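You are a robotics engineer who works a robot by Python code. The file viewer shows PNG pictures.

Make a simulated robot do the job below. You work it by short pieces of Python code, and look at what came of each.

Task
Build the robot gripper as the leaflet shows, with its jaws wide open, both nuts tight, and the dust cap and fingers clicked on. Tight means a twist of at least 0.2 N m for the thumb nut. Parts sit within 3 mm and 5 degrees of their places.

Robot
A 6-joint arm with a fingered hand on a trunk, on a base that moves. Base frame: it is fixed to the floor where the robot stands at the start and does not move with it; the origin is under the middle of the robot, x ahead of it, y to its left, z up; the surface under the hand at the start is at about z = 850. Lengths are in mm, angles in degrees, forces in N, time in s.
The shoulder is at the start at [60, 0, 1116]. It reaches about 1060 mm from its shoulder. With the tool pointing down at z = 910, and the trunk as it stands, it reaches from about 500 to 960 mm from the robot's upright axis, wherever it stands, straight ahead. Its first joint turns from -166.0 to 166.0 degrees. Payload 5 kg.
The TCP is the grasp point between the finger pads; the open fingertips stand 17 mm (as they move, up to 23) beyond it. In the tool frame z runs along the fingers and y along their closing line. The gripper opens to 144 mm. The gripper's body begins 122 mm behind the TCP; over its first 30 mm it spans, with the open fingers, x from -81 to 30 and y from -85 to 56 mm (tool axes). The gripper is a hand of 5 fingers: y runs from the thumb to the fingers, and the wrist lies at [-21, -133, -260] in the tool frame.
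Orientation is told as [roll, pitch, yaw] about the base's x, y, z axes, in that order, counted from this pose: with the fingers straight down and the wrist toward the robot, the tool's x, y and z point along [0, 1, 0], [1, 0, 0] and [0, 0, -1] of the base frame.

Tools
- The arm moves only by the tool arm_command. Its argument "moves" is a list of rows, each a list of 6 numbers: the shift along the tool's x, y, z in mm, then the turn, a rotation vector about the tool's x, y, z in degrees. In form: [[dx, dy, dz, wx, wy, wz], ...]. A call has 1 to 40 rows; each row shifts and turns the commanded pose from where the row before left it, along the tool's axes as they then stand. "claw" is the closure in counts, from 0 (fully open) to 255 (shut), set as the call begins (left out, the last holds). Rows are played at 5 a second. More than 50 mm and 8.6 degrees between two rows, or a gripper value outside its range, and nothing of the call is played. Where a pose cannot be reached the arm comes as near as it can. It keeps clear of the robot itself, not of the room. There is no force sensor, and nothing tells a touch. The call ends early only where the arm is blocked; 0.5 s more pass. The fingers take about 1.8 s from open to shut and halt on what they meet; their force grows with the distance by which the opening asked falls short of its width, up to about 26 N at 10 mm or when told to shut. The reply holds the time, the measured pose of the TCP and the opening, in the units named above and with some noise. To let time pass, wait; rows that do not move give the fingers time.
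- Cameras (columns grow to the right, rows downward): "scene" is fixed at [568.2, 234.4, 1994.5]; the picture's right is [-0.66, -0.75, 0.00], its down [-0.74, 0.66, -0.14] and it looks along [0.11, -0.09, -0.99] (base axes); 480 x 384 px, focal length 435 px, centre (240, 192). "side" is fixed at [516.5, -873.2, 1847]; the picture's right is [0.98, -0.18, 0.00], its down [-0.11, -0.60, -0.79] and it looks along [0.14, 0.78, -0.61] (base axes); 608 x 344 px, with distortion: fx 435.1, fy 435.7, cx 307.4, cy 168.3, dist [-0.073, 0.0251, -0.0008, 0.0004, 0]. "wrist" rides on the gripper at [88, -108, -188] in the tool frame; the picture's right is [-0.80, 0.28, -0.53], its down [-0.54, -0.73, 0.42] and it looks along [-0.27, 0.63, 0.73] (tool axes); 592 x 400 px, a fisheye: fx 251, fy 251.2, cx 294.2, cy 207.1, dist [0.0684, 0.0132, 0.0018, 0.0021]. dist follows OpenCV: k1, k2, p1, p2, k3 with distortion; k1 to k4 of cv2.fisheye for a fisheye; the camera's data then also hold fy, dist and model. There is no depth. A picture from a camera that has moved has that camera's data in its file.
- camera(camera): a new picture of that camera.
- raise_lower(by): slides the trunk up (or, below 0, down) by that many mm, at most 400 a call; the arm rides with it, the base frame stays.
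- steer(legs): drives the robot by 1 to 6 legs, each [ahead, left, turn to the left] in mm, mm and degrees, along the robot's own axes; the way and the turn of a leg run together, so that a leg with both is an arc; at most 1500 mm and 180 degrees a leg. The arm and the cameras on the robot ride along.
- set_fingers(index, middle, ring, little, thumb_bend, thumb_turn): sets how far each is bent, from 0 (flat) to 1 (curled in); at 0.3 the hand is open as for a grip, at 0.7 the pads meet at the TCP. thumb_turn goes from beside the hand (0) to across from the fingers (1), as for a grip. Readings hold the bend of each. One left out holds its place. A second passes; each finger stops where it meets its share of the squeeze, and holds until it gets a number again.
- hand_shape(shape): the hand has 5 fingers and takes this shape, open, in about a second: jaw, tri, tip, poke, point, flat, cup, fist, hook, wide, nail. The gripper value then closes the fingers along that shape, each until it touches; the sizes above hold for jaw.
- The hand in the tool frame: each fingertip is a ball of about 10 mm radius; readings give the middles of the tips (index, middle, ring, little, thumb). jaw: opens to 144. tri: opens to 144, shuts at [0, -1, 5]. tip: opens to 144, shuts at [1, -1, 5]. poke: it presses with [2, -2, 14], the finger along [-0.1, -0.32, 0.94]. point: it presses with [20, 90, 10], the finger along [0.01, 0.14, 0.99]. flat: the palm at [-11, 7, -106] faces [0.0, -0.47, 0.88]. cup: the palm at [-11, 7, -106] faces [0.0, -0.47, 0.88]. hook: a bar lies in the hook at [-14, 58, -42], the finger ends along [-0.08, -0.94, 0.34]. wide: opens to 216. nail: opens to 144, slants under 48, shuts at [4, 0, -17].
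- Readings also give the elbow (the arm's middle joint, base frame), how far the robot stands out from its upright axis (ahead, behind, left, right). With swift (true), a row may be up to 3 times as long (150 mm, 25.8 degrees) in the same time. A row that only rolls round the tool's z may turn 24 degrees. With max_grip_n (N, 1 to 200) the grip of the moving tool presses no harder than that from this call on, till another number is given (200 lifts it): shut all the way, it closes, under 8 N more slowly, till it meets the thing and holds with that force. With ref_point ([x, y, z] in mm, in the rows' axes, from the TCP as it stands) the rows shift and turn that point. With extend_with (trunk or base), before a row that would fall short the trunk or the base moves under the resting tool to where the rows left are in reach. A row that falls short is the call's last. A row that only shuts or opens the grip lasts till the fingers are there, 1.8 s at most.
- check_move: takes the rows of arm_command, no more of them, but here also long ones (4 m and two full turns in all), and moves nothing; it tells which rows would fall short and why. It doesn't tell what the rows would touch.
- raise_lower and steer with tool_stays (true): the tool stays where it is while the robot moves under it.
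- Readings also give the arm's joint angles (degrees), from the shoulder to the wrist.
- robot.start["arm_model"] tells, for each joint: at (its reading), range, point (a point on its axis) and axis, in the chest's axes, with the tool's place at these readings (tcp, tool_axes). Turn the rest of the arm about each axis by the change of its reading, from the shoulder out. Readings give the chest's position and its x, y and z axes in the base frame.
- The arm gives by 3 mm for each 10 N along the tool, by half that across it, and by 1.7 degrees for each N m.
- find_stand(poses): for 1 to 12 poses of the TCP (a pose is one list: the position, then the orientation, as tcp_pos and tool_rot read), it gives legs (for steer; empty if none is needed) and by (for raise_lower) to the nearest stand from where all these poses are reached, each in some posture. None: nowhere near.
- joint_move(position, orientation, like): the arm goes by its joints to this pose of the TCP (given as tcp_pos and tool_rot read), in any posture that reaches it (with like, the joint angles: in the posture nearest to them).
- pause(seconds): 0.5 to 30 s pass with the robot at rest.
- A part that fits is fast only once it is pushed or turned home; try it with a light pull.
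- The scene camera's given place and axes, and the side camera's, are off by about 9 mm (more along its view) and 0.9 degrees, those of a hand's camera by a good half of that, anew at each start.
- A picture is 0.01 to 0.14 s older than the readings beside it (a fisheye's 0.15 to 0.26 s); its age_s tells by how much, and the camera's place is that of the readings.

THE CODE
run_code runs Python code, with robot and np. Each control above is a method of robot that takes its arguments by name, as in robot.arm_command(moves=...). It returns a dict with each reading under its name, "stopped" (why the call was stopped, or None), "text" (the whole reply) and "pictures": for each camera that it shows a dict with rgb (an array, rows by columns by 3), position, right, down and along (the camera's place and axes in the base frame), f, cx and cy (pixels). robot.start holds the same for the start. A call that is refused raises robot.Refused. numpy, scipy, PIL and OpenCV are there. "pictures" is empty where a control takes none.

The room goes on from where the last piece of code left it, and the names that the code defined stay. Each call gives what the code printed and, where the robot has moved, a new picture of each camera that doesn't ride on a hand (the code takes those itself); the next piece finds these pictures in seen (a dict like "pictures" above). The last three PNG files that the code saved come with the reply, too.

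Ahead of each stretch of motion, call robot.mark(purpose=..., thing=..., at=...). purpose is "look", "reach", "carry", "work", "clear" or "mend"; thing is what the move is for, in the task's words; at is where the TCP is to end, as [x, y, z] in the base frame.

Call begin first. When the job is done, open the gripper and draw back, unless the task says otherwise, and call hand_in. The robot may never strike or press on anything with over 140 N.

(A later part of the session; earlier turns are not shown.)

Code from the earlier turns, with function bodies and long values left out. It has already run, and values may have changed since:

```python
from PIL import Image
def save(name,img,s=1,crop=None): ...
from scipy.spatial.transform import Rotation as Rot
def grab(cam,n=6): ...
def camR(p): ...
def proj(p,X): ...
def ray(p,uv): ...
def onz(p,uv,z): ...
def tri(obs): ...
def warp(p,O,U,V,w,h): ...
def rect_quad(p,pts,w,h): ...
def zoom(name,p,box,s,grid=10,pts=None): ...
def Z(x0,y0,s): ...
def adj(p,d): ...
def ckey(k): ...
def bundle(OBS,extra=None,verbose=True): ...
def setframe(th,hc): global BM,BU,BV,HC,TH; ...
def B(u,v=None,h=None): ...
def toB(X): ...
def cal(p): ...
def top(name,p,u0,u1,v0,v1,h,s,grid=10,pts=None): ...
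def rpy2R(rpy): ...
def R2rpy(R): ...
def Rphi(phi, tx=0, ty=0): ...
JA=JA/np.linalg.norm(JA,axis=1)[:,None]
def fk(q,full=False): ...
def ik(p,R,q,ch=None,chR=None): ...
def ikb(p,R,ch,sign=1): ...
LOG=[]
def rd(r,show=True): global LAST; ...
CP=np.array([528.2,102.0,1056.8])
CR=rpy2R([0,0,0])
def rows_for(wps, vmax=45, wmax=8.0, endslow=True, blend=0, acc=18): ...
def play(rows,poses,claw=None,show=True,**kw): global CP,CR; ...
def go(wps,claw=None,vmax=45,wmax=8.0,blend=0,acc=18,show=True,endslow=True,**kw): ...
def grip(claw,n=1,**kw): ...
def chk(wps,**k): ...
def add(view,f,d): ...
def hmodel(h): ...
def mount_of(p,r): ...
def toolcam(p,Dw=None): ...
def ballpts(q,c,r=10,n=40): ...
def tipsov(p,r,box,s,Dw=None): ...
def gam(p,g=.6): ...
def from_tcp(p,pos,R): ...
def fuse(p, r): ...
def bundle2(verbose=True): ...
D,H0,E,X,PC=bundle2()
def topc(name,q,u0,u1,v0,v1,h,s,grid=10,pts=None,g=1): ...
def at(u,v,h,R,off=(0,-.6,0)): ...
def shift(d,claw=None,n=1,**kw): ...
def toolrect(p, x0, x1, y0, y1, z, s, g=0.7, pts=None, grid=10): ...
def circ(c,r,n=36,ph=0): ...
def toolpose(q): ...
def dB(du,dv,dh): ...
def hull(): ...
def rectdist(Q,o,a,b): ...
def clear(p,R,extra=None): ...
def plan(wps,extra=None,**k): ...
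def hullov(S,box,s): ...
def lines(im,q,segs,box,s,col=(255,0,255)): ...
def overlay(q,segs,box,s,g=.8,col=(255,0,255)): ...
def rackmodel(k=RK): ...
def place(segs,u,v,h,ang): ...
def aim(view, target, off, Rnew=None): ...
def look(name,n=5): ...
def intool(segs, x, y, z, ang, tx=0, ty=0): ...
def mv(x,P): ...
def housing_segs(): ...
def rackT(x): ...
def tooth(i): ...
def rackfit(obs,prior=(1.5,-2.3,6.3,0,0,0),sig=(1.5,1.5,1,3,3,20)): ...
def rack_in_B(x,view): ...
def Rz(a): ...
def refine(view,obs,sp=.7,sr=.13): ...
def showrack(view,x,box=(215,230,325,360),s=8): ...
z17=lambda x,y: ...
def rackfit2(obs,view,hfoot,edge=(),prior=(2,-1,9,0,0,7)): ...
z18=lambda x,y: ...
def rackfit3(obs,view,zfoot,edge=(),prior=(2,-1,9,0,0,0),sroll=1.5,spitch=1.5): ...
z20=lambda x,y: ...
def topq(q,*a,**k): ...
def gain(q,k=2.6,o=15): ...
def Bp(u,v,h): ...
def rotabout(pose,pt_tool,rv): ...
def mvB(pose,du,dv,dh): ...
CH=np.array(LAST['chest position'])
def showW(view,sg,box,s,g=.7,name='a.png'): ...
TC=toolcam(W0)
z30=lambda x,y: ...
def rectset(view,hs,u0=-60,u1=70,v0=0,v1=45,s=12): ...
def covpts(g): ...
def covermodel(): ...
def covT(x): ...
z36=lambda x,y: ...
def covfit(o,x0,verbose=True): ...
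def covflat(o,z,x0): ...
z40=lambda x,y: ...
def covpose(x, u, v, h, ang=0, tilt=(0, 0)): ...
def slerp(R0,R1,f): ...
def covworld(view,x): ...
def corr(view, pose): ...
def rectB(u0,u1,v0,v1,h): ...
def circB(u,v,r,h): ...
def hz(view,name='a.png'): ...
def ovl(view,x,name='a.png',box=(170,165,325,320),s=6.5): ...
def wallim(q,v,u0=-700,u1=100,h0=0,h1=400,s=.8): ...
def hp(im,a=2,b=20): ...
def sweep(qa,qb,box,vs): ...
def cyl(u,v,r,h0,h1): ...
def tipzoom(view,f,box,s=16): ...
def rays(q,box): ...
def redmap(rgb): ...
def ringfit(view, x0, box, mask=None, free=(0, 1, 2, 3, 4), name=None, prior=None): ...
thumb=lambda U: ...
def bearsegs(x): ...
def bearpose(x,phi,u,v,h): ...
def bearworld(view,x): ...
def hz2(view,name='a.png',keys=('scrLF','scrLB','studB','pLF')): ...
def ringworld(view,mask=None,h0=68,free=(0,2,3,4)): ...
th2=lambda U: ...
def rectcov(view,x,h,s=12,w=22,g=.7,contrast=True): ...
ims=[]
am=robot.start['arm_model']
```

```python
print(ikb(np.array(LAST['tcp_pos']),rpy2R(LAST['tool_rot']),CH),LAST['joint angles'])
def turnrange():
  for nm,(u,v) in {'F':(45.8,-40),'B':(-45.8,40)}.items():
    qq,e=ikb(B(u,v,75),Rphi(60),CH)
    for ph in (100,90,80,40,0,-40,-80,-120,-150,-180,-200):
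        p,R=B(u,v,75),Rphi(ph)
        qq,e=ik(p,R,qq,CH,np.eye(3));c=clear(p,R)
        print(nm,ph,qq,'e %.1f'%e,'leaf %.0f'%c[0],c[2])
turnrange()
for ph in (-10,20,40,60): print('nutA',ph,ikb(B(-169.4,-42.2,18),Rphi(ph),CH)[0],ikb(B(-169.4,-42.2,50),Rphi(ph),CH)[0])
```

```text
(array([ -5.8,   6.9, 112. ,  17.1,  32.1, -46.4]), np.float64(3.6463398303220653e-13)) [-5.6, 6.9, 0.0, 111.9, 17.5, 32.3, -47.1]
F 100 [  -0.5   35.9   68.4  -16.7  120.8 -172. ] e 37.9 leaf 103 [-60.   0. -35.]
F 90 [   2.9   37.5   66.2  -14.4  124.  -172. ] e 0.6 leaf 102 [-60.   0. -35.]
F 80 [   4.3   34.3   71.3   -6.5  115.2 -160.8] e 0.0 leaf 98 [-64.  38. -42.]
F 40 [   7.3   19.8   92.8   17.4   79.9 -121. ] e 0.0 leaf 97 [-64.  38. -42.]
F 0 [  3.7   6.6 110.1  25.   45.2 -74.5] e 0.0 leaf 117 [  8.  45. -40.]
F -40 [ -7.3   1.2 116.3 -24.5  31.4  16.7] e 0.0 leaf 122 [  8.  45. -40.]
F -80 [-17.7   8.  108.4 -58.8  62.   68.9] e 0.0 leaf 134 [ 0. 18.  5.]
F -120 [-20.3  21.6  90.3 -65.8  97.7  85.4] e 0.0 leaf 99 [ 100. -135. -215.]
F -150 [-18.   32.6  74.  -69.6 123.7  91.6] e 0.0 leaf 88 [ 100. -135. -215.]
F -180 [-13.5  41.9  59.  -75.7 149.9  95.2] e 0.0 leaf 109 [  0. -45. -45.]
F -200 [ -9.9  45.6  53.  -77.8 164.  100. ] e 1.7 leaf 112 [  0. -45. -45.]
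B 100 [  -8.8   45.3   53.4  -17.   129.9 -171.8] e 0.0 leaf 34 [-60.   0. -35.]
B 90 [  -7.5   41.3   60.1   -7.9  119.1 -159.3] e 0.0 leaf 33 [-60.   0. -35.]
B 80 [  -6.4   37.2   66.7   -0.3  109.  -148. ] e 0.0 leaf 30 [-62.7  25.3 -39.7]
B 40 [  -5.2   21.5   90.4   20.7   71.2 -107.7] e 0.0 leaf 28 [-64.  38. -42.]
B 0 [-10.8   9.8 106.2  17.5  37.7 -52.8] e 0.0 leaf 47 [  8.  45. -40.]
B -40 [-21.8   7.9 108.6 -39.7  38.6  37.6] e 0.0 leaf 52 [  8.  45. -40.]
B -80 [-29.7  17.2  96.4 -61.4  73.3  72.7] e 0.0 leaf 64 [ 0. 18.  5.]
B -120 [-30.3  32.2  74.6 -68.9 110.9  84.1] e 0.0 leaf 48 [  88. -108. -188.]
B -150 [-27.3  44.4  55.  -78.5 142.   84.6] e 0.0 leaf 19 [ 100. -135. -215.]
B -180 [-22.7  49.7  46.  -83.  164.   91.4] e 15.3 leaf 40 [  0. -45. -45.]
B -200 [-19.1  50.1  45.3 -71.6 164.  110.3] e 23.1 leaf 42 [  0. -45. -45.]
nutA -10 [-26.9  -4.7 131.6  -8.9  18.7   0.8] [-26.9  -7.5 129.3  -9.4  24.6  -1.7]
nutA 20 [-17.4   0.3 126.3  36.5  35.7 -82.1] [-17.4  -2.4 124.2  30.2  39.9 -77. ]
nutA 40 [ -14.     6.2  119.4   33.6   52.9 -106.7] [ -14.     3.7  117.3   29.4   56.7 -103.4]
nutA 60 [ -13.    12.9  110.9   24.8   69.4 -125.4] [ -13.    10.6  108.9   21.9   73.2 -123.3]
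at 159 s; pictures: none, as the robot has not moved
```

```python
robot.mark(purpose='clear',thing='bearing',at=B(-25,-8,108).tolist())
r=go([(B(1.5,1,80),CR),(B(-25,-8,108),Rphi(-2))],vmax=22,acc=10,blend=8)
q=look('W68',5);zoom('c.png',gam(q,.7),(230,200,340,320),7,10)
robot.mark(purpose='reach',thing='thumb nut',at=B(-169.4,-42.2,18).tolist())
r=robot.hand_shape(shape='tri');rd(r)
TOFF=np.array([0.1,1.0,0])
wps=[(B(-130,-35,100),Rphi(25)),at(-170.8,-42.2,46,Rphi(35),TOFF)]
rows,poses=plan(wps,blend=20,vmax=40,acc=14)
r=play(rows,poses,claw=186)
print(r['fingertips'])
q=look('W69',5)
zoom('a.png',gam(q,.7),(240,195,340,310),8,10)
topc('b.png',q,-200,-140,-72,-12,16.3,12,10,g=.7)
```

```text
t 160.9 B [-21.5  -7.9 108.5] phi -2.1 rp [-0.2, -0.1] w 13.6 q [-6.0, 2.3, 0.0, 110.0, 16.0, 42.6, -55.4] stop None
   err(B) meas-cmd [3.5 0.1 0.5] rot(tool) [-0.1 -0.2  0.1]
t 161.8 B [-21.5  -7.9 108.4] phi -2.1 rp [-0.2, -0.1] w 137.3 q [-6.0, 2.4, 0.0, 110.0, 16.0, 42.7, -55.4] stop None
7 rows; leaflet 108 at row 0 [  8.  45. -40.] wall 360 at row 0 [-14.  46. -45.]
   every row is in reach
fingertips at the last pose, as now bent (base frame): [[512.0, 318.0, 890.0], [535.0, 309.0, 890.0], [525.0, 216.0, 973.0], [540.0, 209.0, 983.0], [468.0, 160.0, 892.0]]
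t 163.8 B [-168.6  -43.6   46.1] phi 35.1 rp [-0.1, 0.3] w 80.7 q [-14.5, 2.0, 0.0, 119.6, 30.7, 52.2, -98.1] stop None
   err(B) meas-cmd [ 1.5 -0.7  0.1] rot(tool) [ 0.3 -0.1 -0.1]
[[11.5, 30.5, 6.1], [-11.9, 31.9, 5.7], [-35.8, -10.4, -78.8], [-50.2, -11.3, -88.5], [-0.4, -68.9, 5.2]]
at 165 s; pictures: scene, side, c.png, a.png, b.png
```

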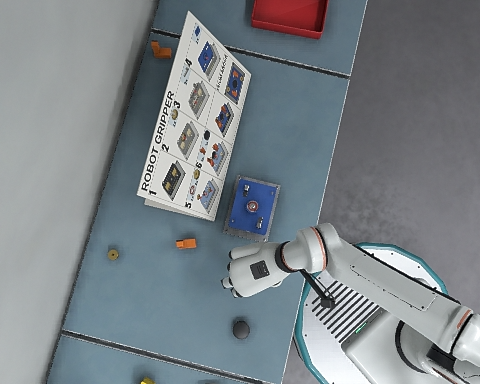

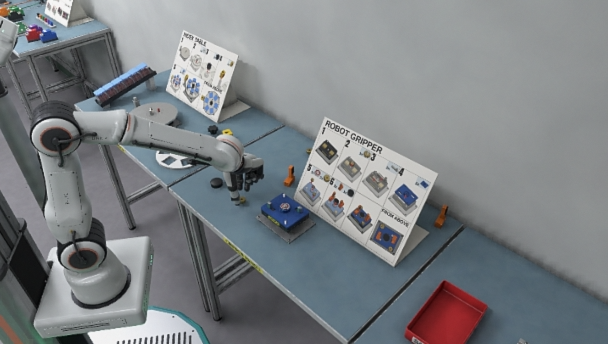

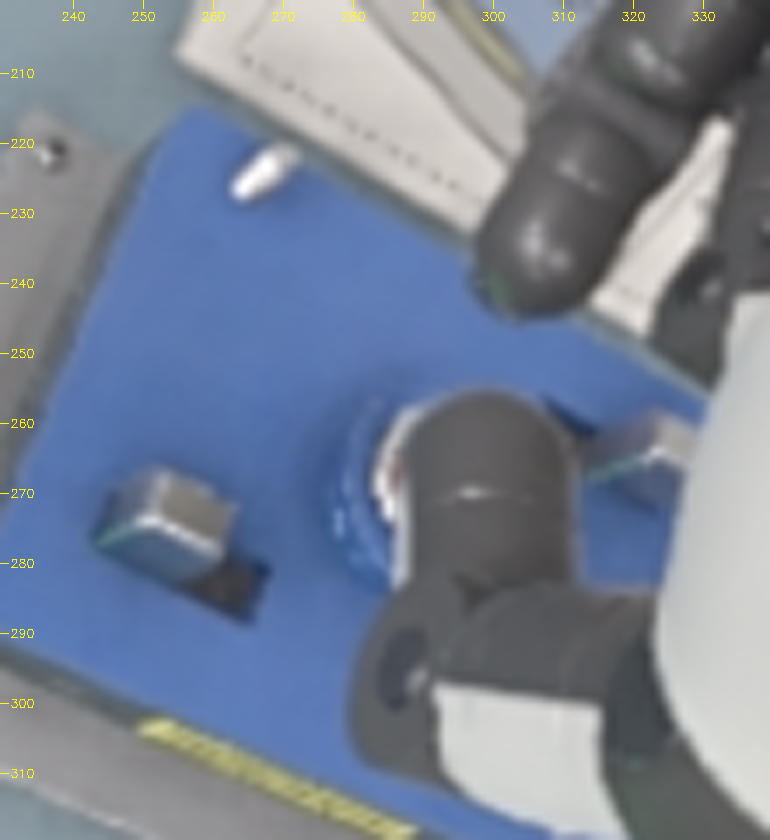

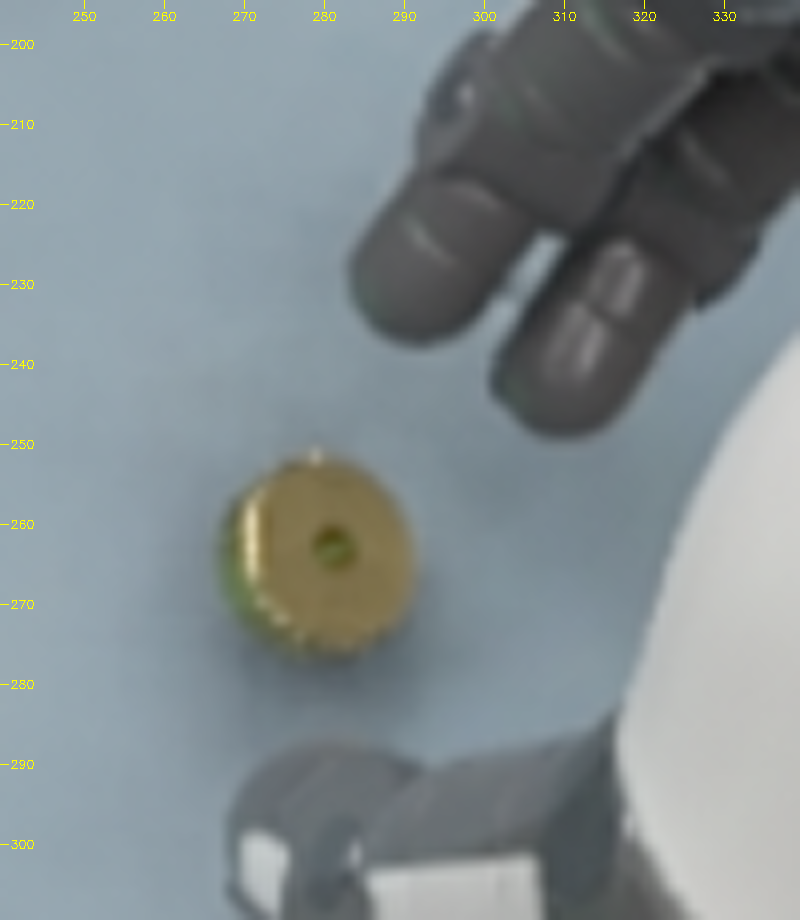

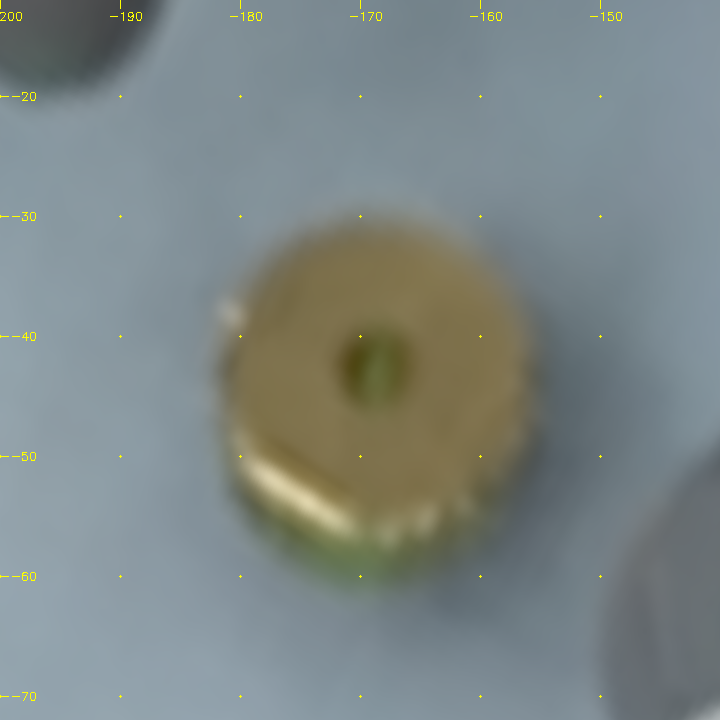

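```python
print(LOG[-1]['text'])
r=robot.camera(camera='wrist');print({k:v for k,v in r.items() if k not in('pictures',)})
q=look('W70',5)
zoom('a.png',gam(q,.7),(240,195,360,340),7,10)
topc('b.png',q,-200,-140,-72,-12,16.3,12,10,g=.7)
```

```text
time: 163.8
tcp_pos: [494.6, 237.3, 896.1]
tool_rot: [-0.1, 0.3, 70.1]
gripper_width: 80.7
shape: tri
bend: [0.59, 0.58, 0.95, 0.96, 0.37, 0.99]
fingertips: [[11.5, 30.5, 6.1], [-11.9, 31.9, 5.7], [-35.8, -10.4, -78.8], [-50.2, -11.3, -88.5], [-0.4, -68.9, 5.2]]
joint angles: [-14.5, 2.0, 0.0, 119.6, 30.7, 52.2, -98.1]
elbow: [110.4, 11.1, 1339.0]
joints allow a turn about the tool's z of: [30.0, -70.0]
trunk travel left (down, up): [-395.0, 195.0]
robot x, y, heading: [-1.0, 0.6, -0.2]
stands out: [589.0, 319.0, 319.0, 319.0]
chest position: [0.4, 0.2, 986.5]
chest axes: [[1.0, 0.0, -0.0006], [0.0, 1.0, -0.0008], [0.0006, 0.0008, 1.0]]
{'stopped': None, 'text': 'taken', 'taken': ''}
at 165 s; pictures: a.png, b.png
```

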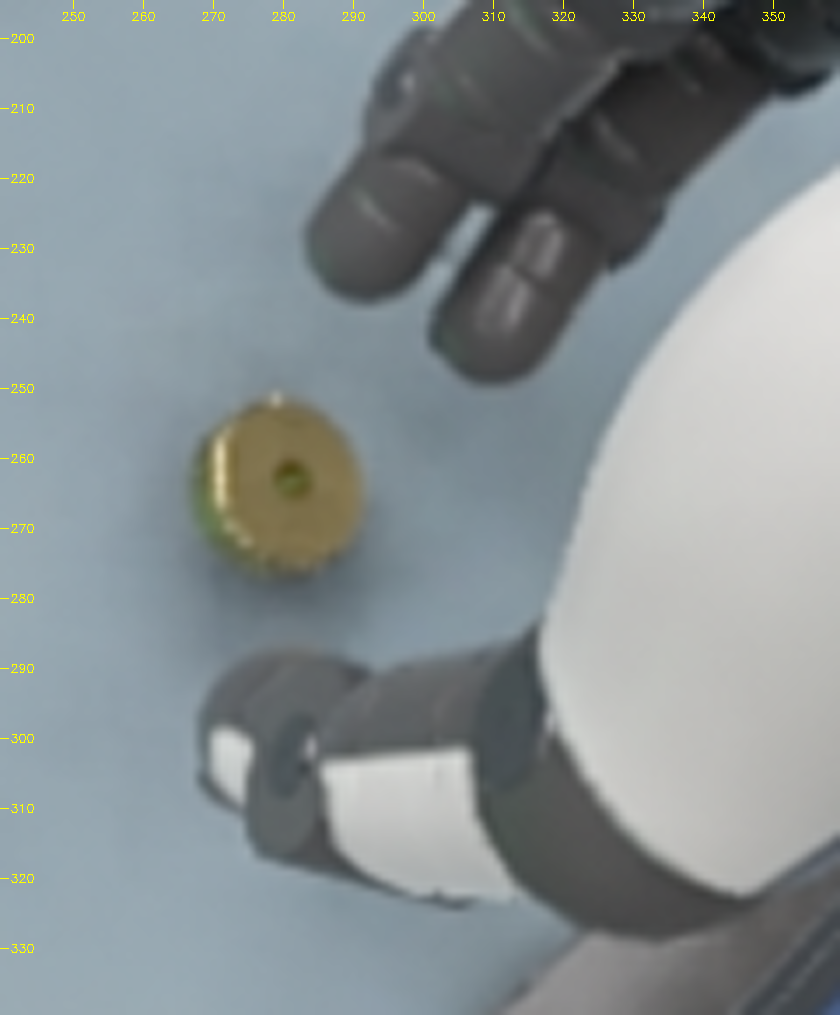

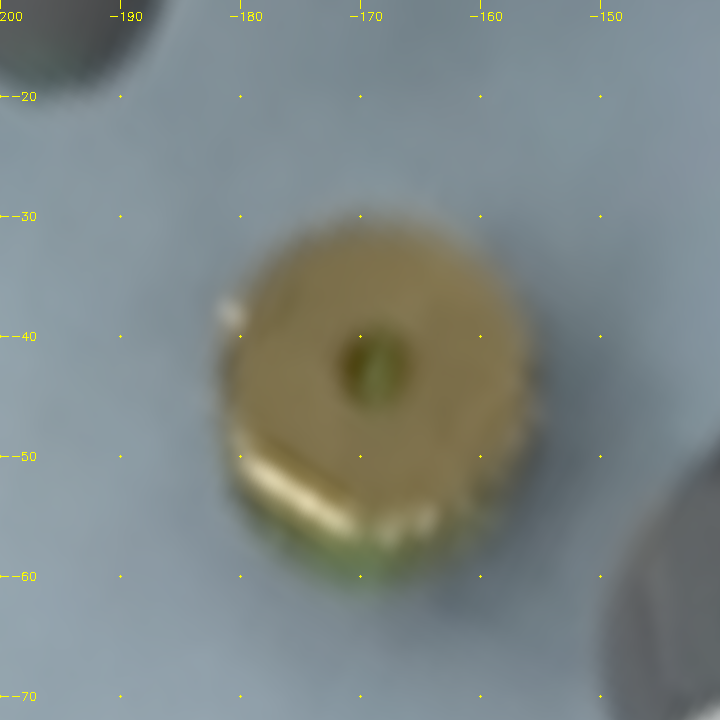

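```python
t=at(-168.7-1.5,-42.6+0.6,18.3,Rphi(35),TOFF)
r=go([t],vmax=11,acc=6)
print(r['fingertips'])
r=grip(255,3,max_grip_n=13)
print(r['fingertips'])
q=look('W71',5)
zoom('a.png',gam(q,.7),(255,210,335,310),9,10)
```

```text
t 165.8 B [-167.6  -43.1   18.1] phi 35.0 rp [0.2, 0.1] w 38.8 q [-14.3, 4.4, 0.0, 121.2, 34.9, 49.1, -101.6] stop None
   err(B) meas-cmd [ 1.9 -0.3 -0.2] rot(tool) [ 0.1  0.2 -0. ]
[[13.4, 30.1, 6.1], [-12.2, 27.9, 5.5], [-34.9, -10.4, -79.7], [-52.2, -11.9, -88.3], [-1.0, -31.3, 4.1]]
t 167.5 B [-167.5  -43.2   18.2] phi 35.0 rp [0.1, 0.1] w 15.9 q [-14.3, 4.4, 0.0, 121.2, 34.9, 49.1, -101.6] stop None
   err(B) meas-cmd [ 2.  -0.4 -0.1] rot(tool) [ 0.1  0.1 -0. ]
   tips [13.3, 16.8, 6.4] [0.3, -20.2, 3.1] bend [0.66, 0.67, 0.98, 0.99, 0.64, 1.0]
[[13.3, 16.8, 6.4], [-13.4, 15.8, 4.5], [-35.2, -10.5, -85.9], [-51.1, -10.4, -94.1], [0.3, -20.2, 3.1]]
at 168 s; pictures: scene, side, a.png
```

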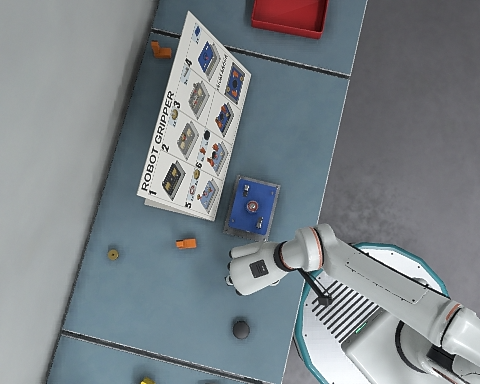

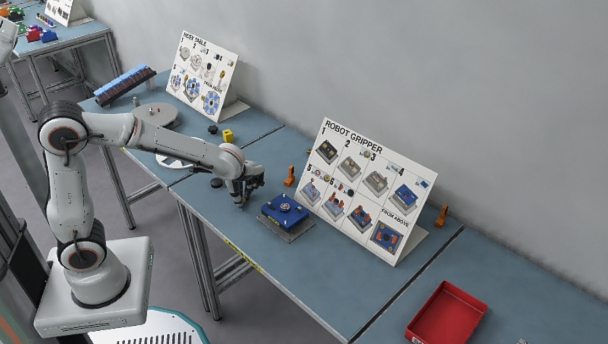

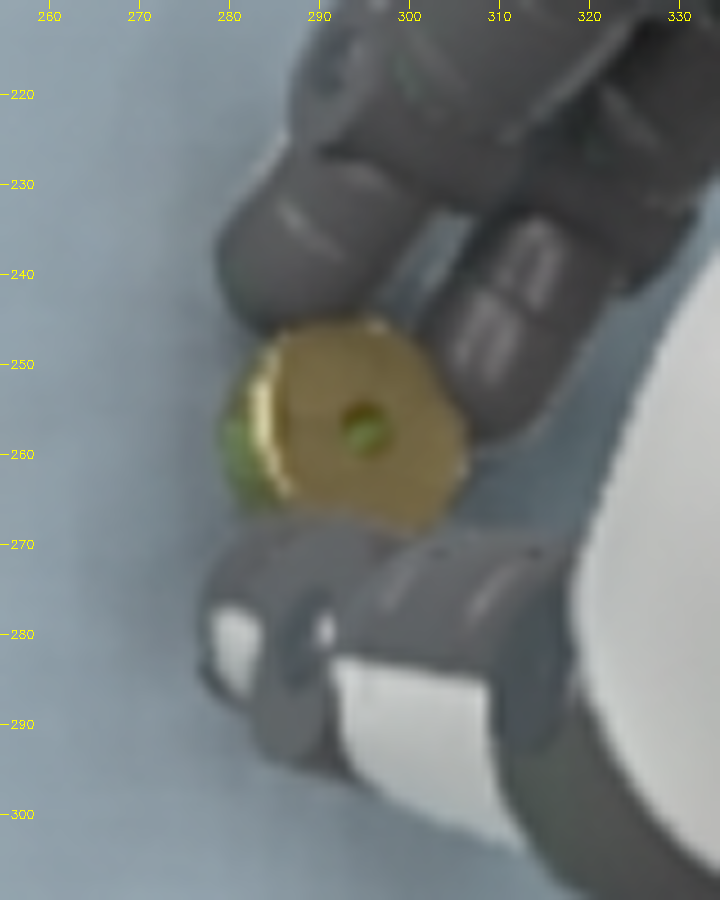

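```python
robot.mark(purpose='carry',thing='thumb nut',at=B(45.8,-40,80).tolist())
r=go([(dB(0,0,14),CR),(dB(5,0,30),Rphi(37))],vmax=9,acc=3,blend=3)
print(r['fingertips'])
q=look('W72',5)
a=zoom(None,gam(PC['W71'],.7),(270,230,320,280),12,10);b=zoom(None,gam(q,.7),(270,230,320,280),12,10)
Image.fromarray(np.hstack([a,b])).save('a.png')
```

```text
t 169.6 B [-162.4  -41.7   47.8] phi 36.8 rp [0.0, 0.1] w 15.7 q [-13.4, 3.0, 0.0, 118.2, 30.0, 54.7, -100.9] stop None
   err(B) meas-cmd [ 2.2  1.1 -0.5] rot(tool) [0.1 0.  0.2]
[[12.5, 16.0, 6.1], [-11.7, 15.7, 4.7], [-35.5, -6.3, -92.8], [-52.3, -7.4, -100.1], [0.3, -20.2, 3.1]]
at 170 s; pictures: scene, side, a.png
```

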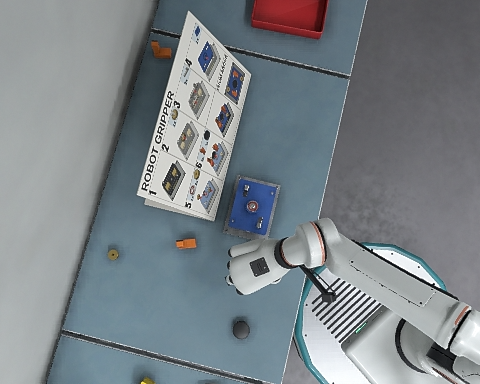

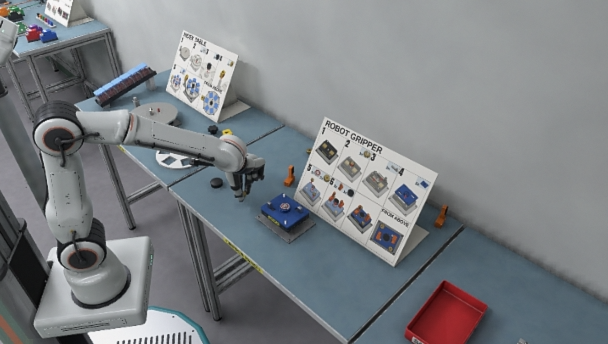

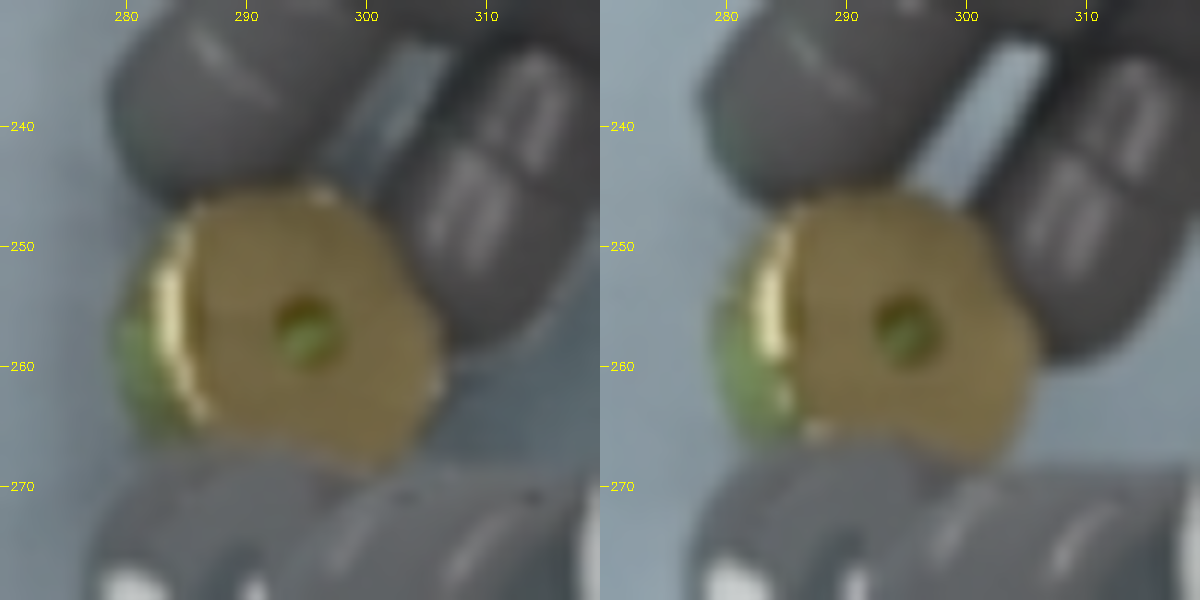

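```python
def tpt(uv,z):
    d=ray(TC,uv);o=np.array(TC['position']);return o+d*(z-o[2])/d[2]
print(tpt((295.0,257.2),1.9),tpt((295.1,257.2),3))
NT=tpt((295.1,257.2),1.9)
t=at(45.8-2.3,-40-0.3,87.5,Rphi(82),NT)
wps=[(B(-120,-48,98),Rphi(48)),(B(15,-45,104),Rphi(77)),t]
rows,poses=plan(wps,blend=15,vmax=36,acc=10)
r=play(rows,poses)
q=look('W73',6)
zoom('a.png',gam(q,.7),(170,150,370,340),5,10)
hz2('W73','b.png',('scrRF','scrLF','pRF','pLF'))
```

```text
[0.8 0.3 1.9] [0.2 1.  3. ]
10 rows; leaflet 105 at row 9 [-64.  38. -42.] wall 362 at row 9 [-60.  34. -98.]
   every row is in reach
fingertips at the last pose, as now bent (base frame): [[602.0, 72.0, 933.0], [625.0, 83.0, 934.0], [655.0, 74.0, 1032.0], [671.0, 80.0, 1039.0], [631.0, 45.0, 935.0]]
t 172.0 B [ 48.5 -39.2  89. ] phi 82.2 rp [0.1, 0.0] w 15.7 q [4.2, 34.6, 0.0, 68.4, -9.7, 120.0, -163.9] stop None
   err(B) meas-cmd [ 4.6  0.4 -0.4] rot(tool) [ 0.   0.1 -0.2]
scrRF [246.6 288.9]
scrLF [272.7 193.7]
pRF [237.8 293.3]
pLF [268.3 188.2]
at 172 s; pictures: scene, side, a.png, b.png
```

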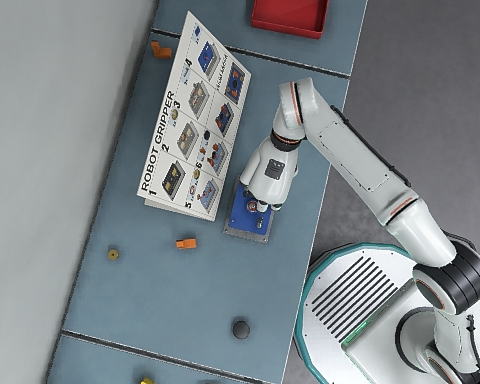

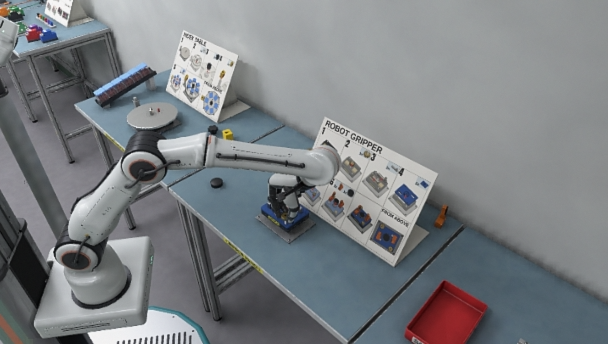

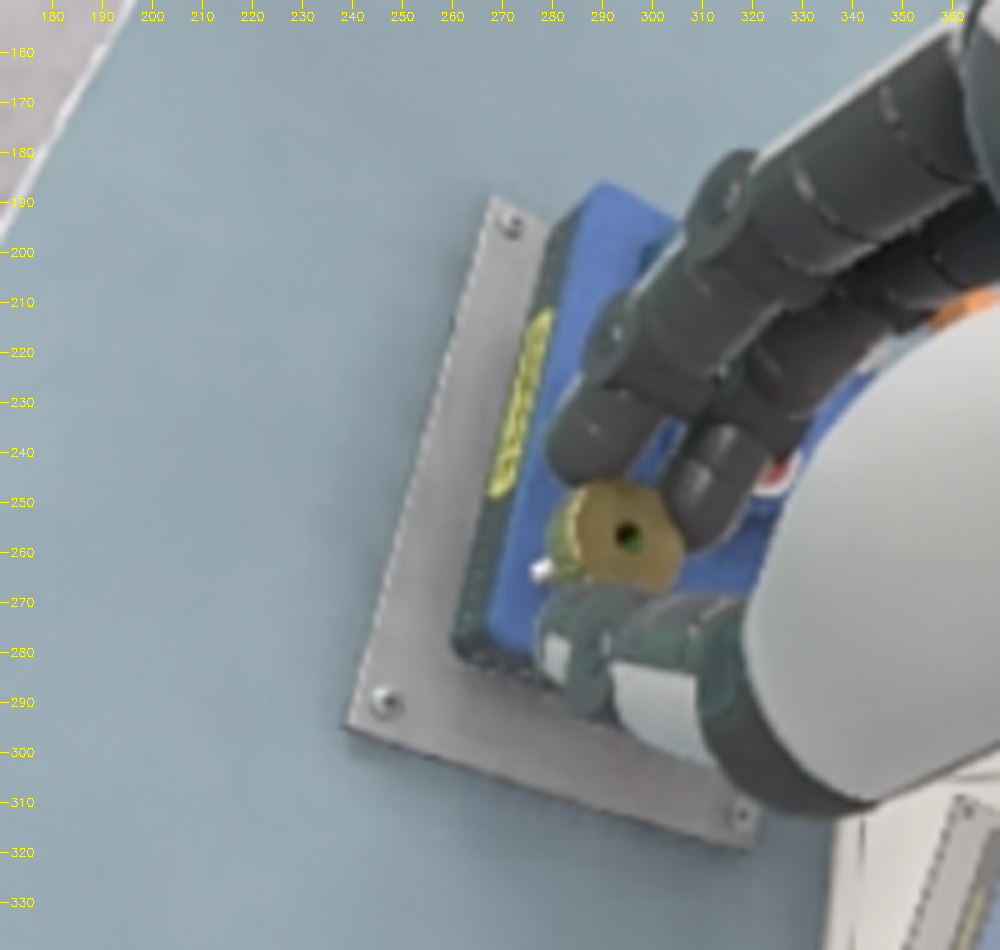

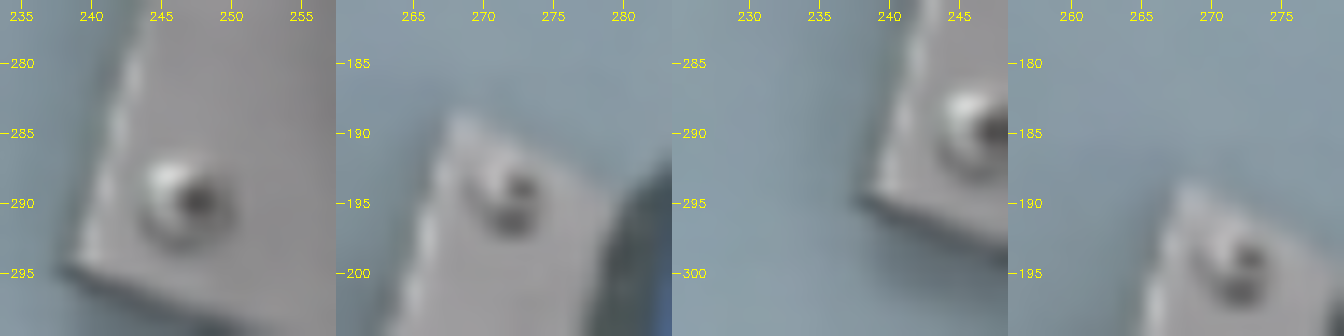

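```python
z=Z(170,150,5)
refine('W73',{'scrRF':(247.6,289.8),'scrLF':(272.8,194.0),'pRF':(238.7,294.3),'pLF':(267.9,188.3),'scrRB':z(743,815)})
def nutsegs(c,tilt=(0,0)):
    M=Rot.from_rotvec(np.radians([tilt[0],tilt[1],0])).as_matrix();out=[]
    for r_,z_ in ((13,0.6),(13,9.5),(3,0),(3,15)):
        P=circ((0,0),r_,36);P=np.c_[np.vstack([P,P[:1]]),np.full(37,z_)];out.append(P@M.T+c)
    return out
def nutovl(view,c,stud,name='a.png',bx=(262,232,318,280),s=18):
    q=PC[view];p,R=toolpose(q)
    im=overlay(q,cyl(stud[0],stud[1],3,52.3,64.1),bx,s,.6)
    im=lines(im,q,[p+S@R.T for S in nutsegs(c)],np.array(bx),s,(0,255,0));Image.fromarray(im).save(name)
    print('nut top',toB(p+R@c),'bottom',toB(p+R@(c+[0,0,15])))
nutovl('W73',NT,(45.8,-40))
```

```text
W73 corr [-0.4 -0.2  0.8  0.  -0.   0.4] res 0.5217213645000243 tool [ 48.5 -39.9  88.9] cmd [ 43.9 -39.6  89.4]
nut top [ 48.  -40.6  87. ] bottom [ 48.  -40.7  72. ]
at 172 s; pictures: a.png
```

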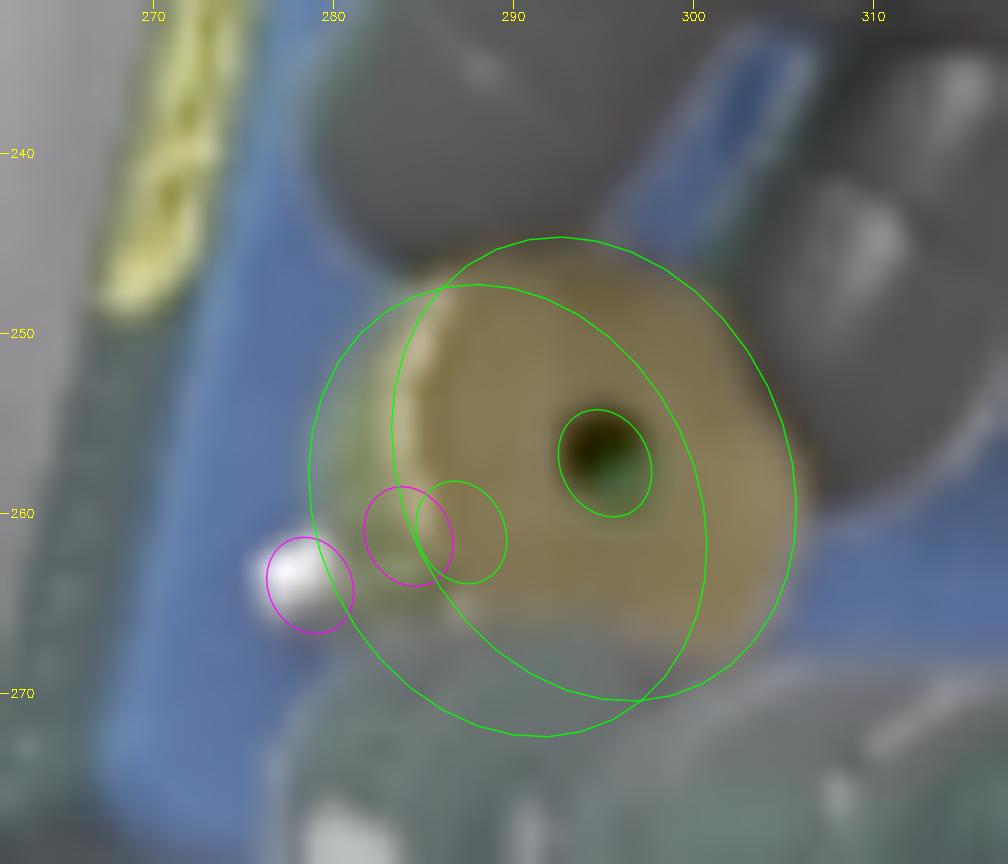

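```python
r=go([(dB(-2.0,0.5,-3),CR),(dB(-2.1,0.5,-7),CR)],vmax=3,acc=2.5)
q=look('W74',6)
hz2('W74','b.png',('scrRF','scrLF','pRF','scrRB'))
```

```text
t 173.4 B [ 45.  -39.2  81.6] phi 82.1 rp [0.0, 0.2] w 16.1 q [3.9, 34.7, 0.0, 69.4, -8.8, 118.3, -163.2] stop None
   err(B) meas-cmd [ 3.1 -0.1 -0.8] rot(tool) [ 0.2 -0.  -0.1]
scrRF [247.6 290.1]
scrLF [274.  192.3]
pRF [238.6 294.6]
scrRB [319.1 313.4]
at 173 s; pictures: scene, side, b.png
```

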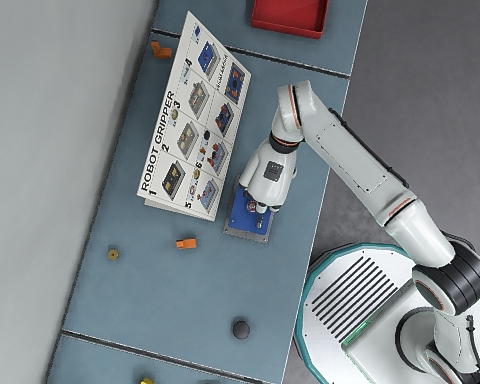

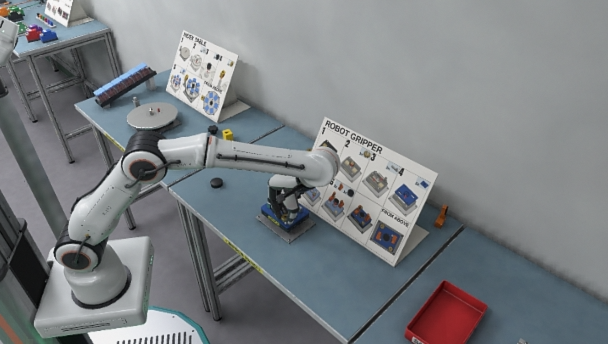

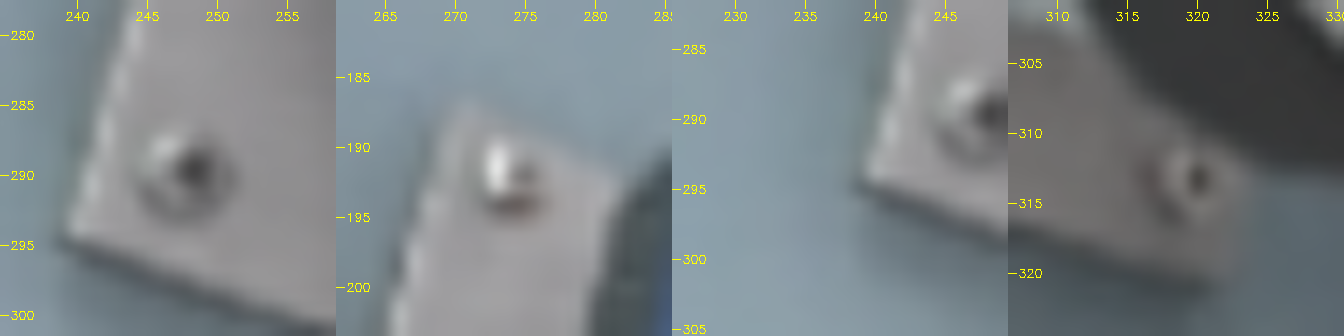

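```python
refine('W74',{'scrRF':(248.3,289.6),'scrLF':(274.7,191.9),'pRF':(239.3,294.2),'pLF':(269.9,186.2),'scrRB':(320.1,313.3)})
nutovl('W74',NT,(45.8,-40))
```

```text
W74 corr [-0.4  0.3  0.2 -0.  -0.1  0. ] res 0.2764715611183419 tool [ 46.2 -38.5  81.2] cmd [ 41.8 -39.1  82.4]
nut top [ 45.8 -39.2  79.3] bottom [ 45.8 -39.3  64.3]
at 173 s; pictures: a.png
```

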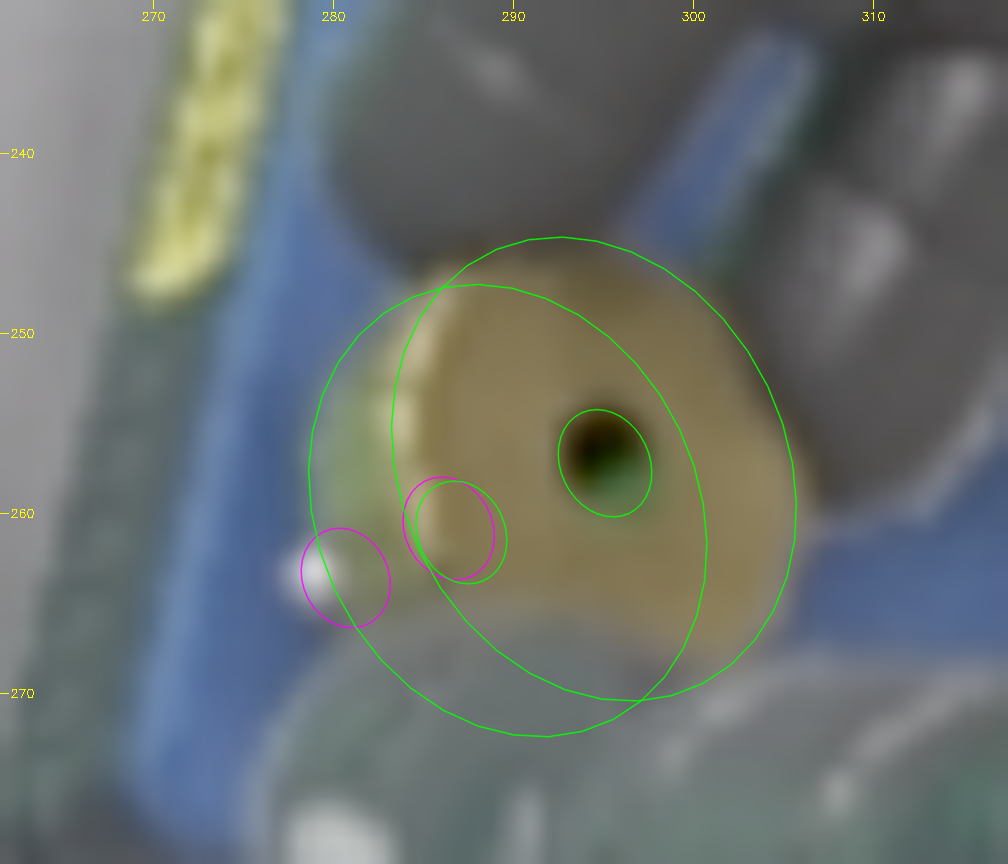

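```python
r=go([(dB(0,-0.6,-0.5),CR),(dB(0,-0.7,-5),CR)],vmax=1.8,acc=1.2)
print(r['fingertips'])
q=look('W75',6)
hz2('W75','b.png',('scrRF','scrLF','pRF','scrRB'))
zoom('a.png',gam(q,.6),(262,232,318,280),18,10)
```

```text
t 175.3 B [ 44.2 -39.5  76.5] phi 82.1 rp [0.0, 0.3] w 14.7 q [3.8, 34.6, 0.0, 70.2, -8.4, 117.2, -162.9] stop None
   err(B) meas-cmd [ 2.4  0.3 -0.9] rot(tool) [ 0.3 -0.  -0.1]
[[12.5, 15.6, 6.3], [-11.7, 15.7, 4.7], [-35.5, -6.3, -92.8], [-52.3, -7.4, -100.1], [0.4, -22.2, 2.7]]
scrRF [249.8 289.7]
scrLF [276.3 190.9]
pRF [240.6 294.4]
scrRB [321.8 313.3]
at 175 s; pictures: scene, side, b.png, a.png
```

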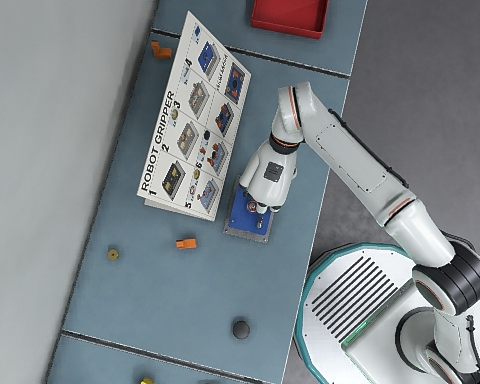

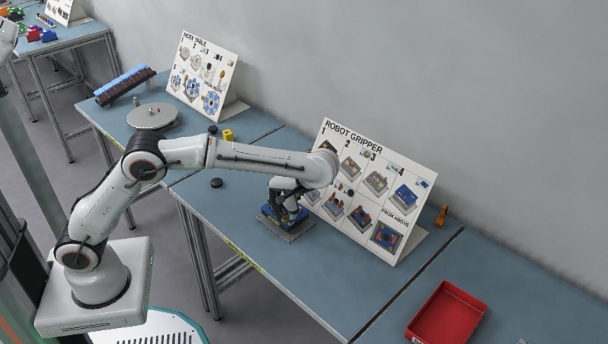

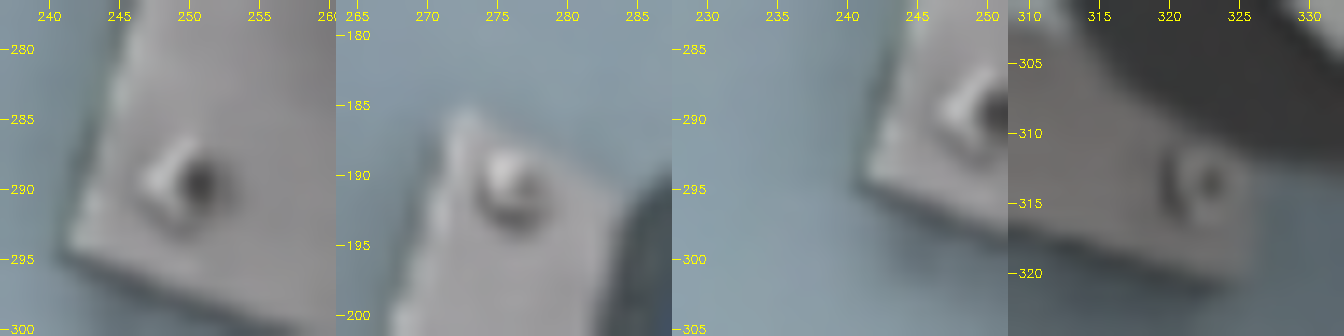

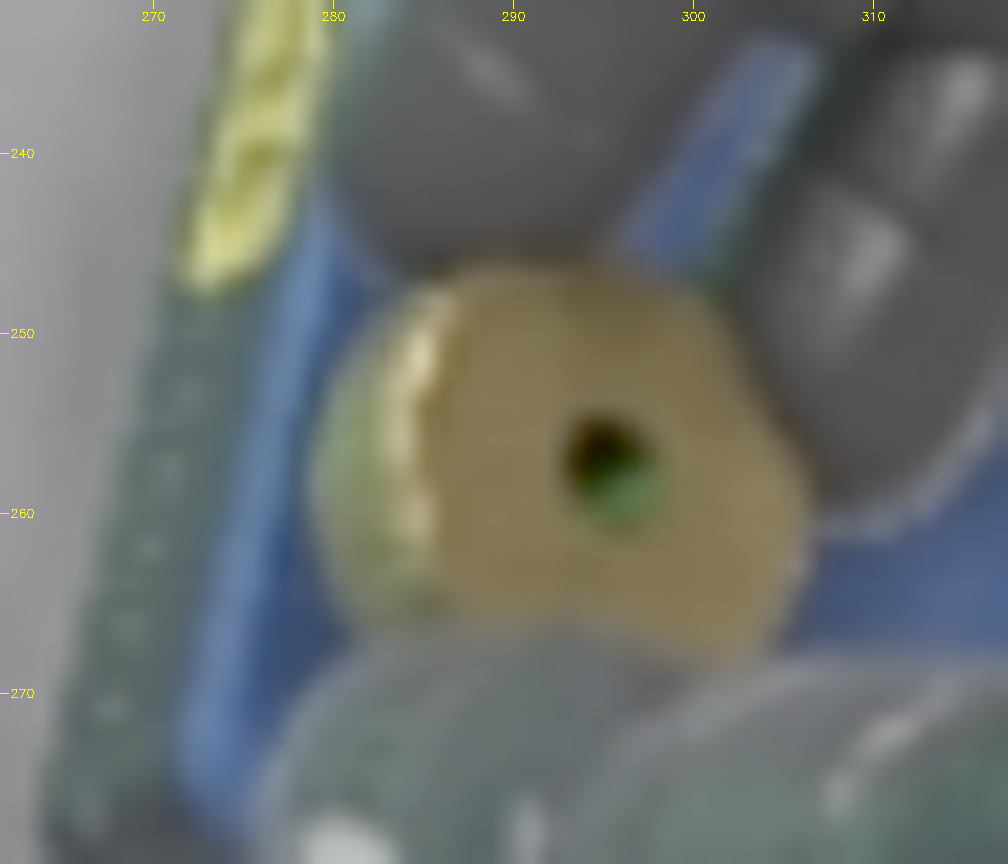

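```python
r=go([(dB(0.3,0,-4.5),CR)],vmax=1.6,acc=1.6)
print(r['fingertips'])
q=look('W76',6)
hz2('W76','b.png',('scrRF','scrLF','pRF','scrRB'))
zoom('a.png',gam(q,.6),(262,232,318,280),18,10)
```

```text
t 176.3 B [ 44.7 -39.3  74.9] phi 82.1 rp [-0.1, 0.2] w 14.6 q [3.9, 34.6, 0.0, 70.5, -8.1, 116.8, -163.0] stop None
   err(B) meas-cmd [2.6 0.6 2. ] rot(tool) [ 0.2 -0.1 -0.1]
[[12.5, 15.6, 6.3], [-12.1, 14.7, 5.3], [-35.5, -6.3, -92.8], [-52.3, -7.4, -100.1], [-1.1, -21.4, 3.2]]
scrRF [250.6 289.7]
scrLF [277.1 190.4]
pRF [241.4 294.4]
scrRB [322.9 313.4]
at 176 s; pictures: scene, side, b.png, a.png
```

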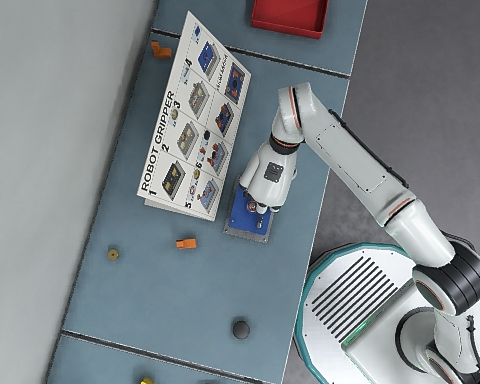

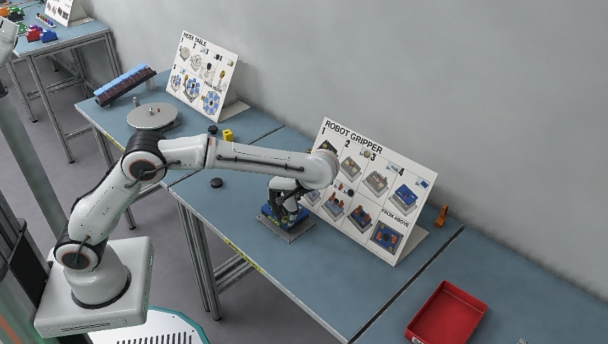

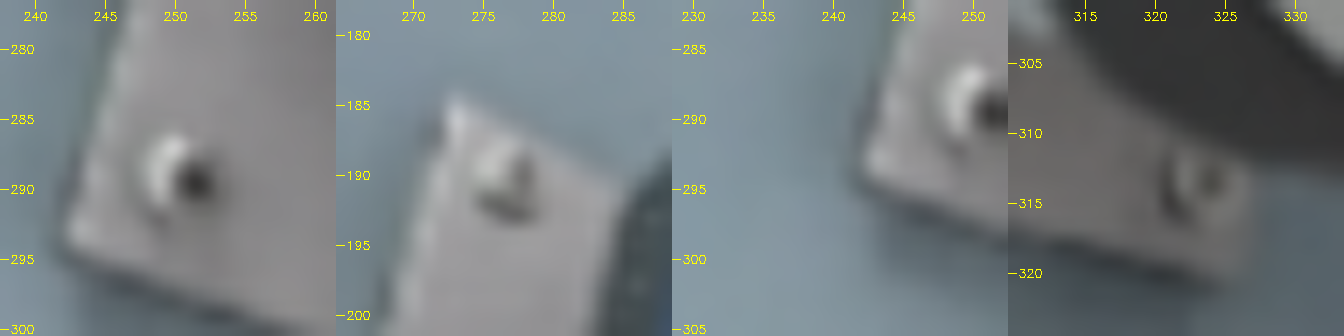

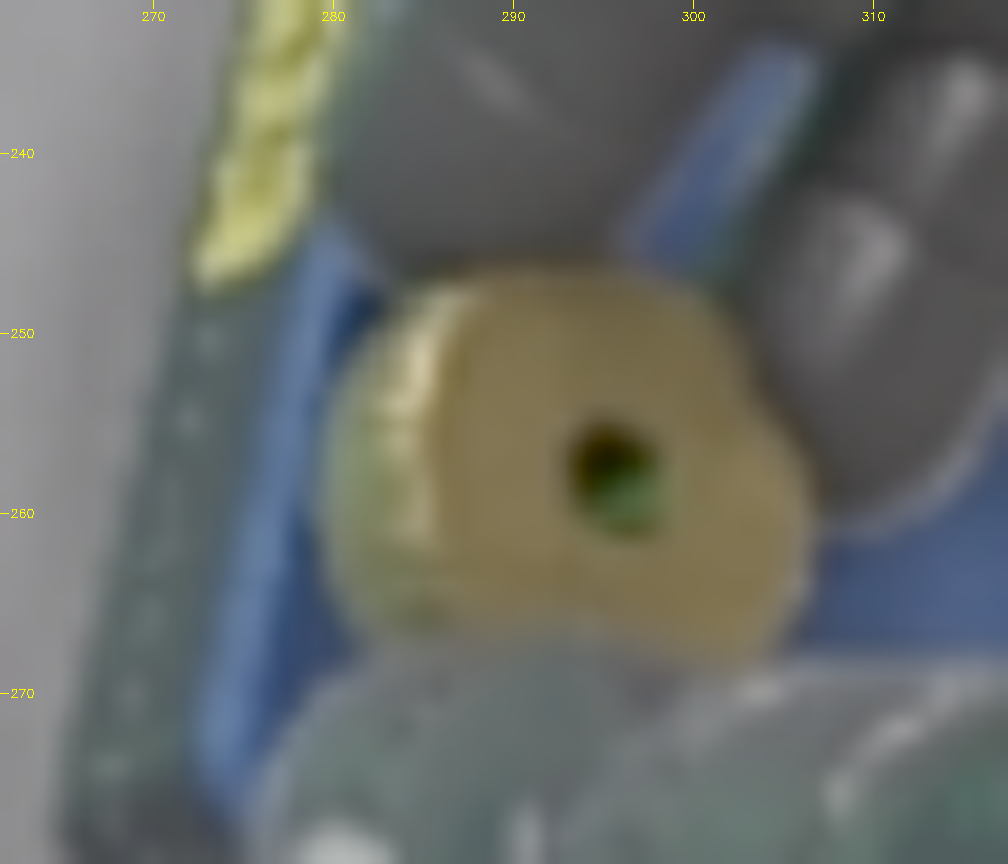

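```python
def rollrows(deg,step=15,ramp=True):
    n=int(np.ceil(abs(deg)/step))+(1 if ramp else 0)
    w=np.ones(n)
    if ramp and n>2: w[0]=w[-1]=.5
    a=w/w.sum()*deg;rows=[];poses=[];R=CR
    for x in a:
        x=round(float(x),4);R=R@Rot.from_euler('z',x,degrees=True).as_matrix();rows.append([0,0,0,0,0,x]);poses.append((CP.copy(),R))
    return rows,poses
def roll(deg,step=15,claw=None,**k):
    rows,poses=rollrows(deg,step);r=play(rows,poses,claw,**k);f=r['fingertips'];print('   tips',f[0],f[1],f[4]);return r
robot.mark(purpose='work',thing='thumb nut',at=B(45.8,-40,70).tolist())
r=roll(105,14,claw=255,max_grip_n=16)
q=look('W77',5)
hz2('W77','b.png',('scrRF','scrLF','pRF','scrLB'))
zoom('a.png',gam(q,.6),(200,170,340,320),6.5,10)
```

```text
t 178.5 B [ 44.9 -39.6  73.7] phi -22.7 rp [0.2, -0.5] w 15.4 q [-1.8, 2.0, 0.0, 115.5, 6.9, 30.6, -29.1] stop None
   err(B) meas-cmd [2.8 0.2 0.8] rot(tool) [-0.5  0.2 -0.3]
   tips [13.1, 16.2, 5.6] [-12.9, 16.2, 4.5] [-0.5, -21.1, 4.1]
scrRF [285.2 283.7]
scrLF [160.2 269.9]
pRF [289.7 290.9]
scrLB [175.7 181.7]
at 179 s; pictures: scene, side, b.png, a.png
```

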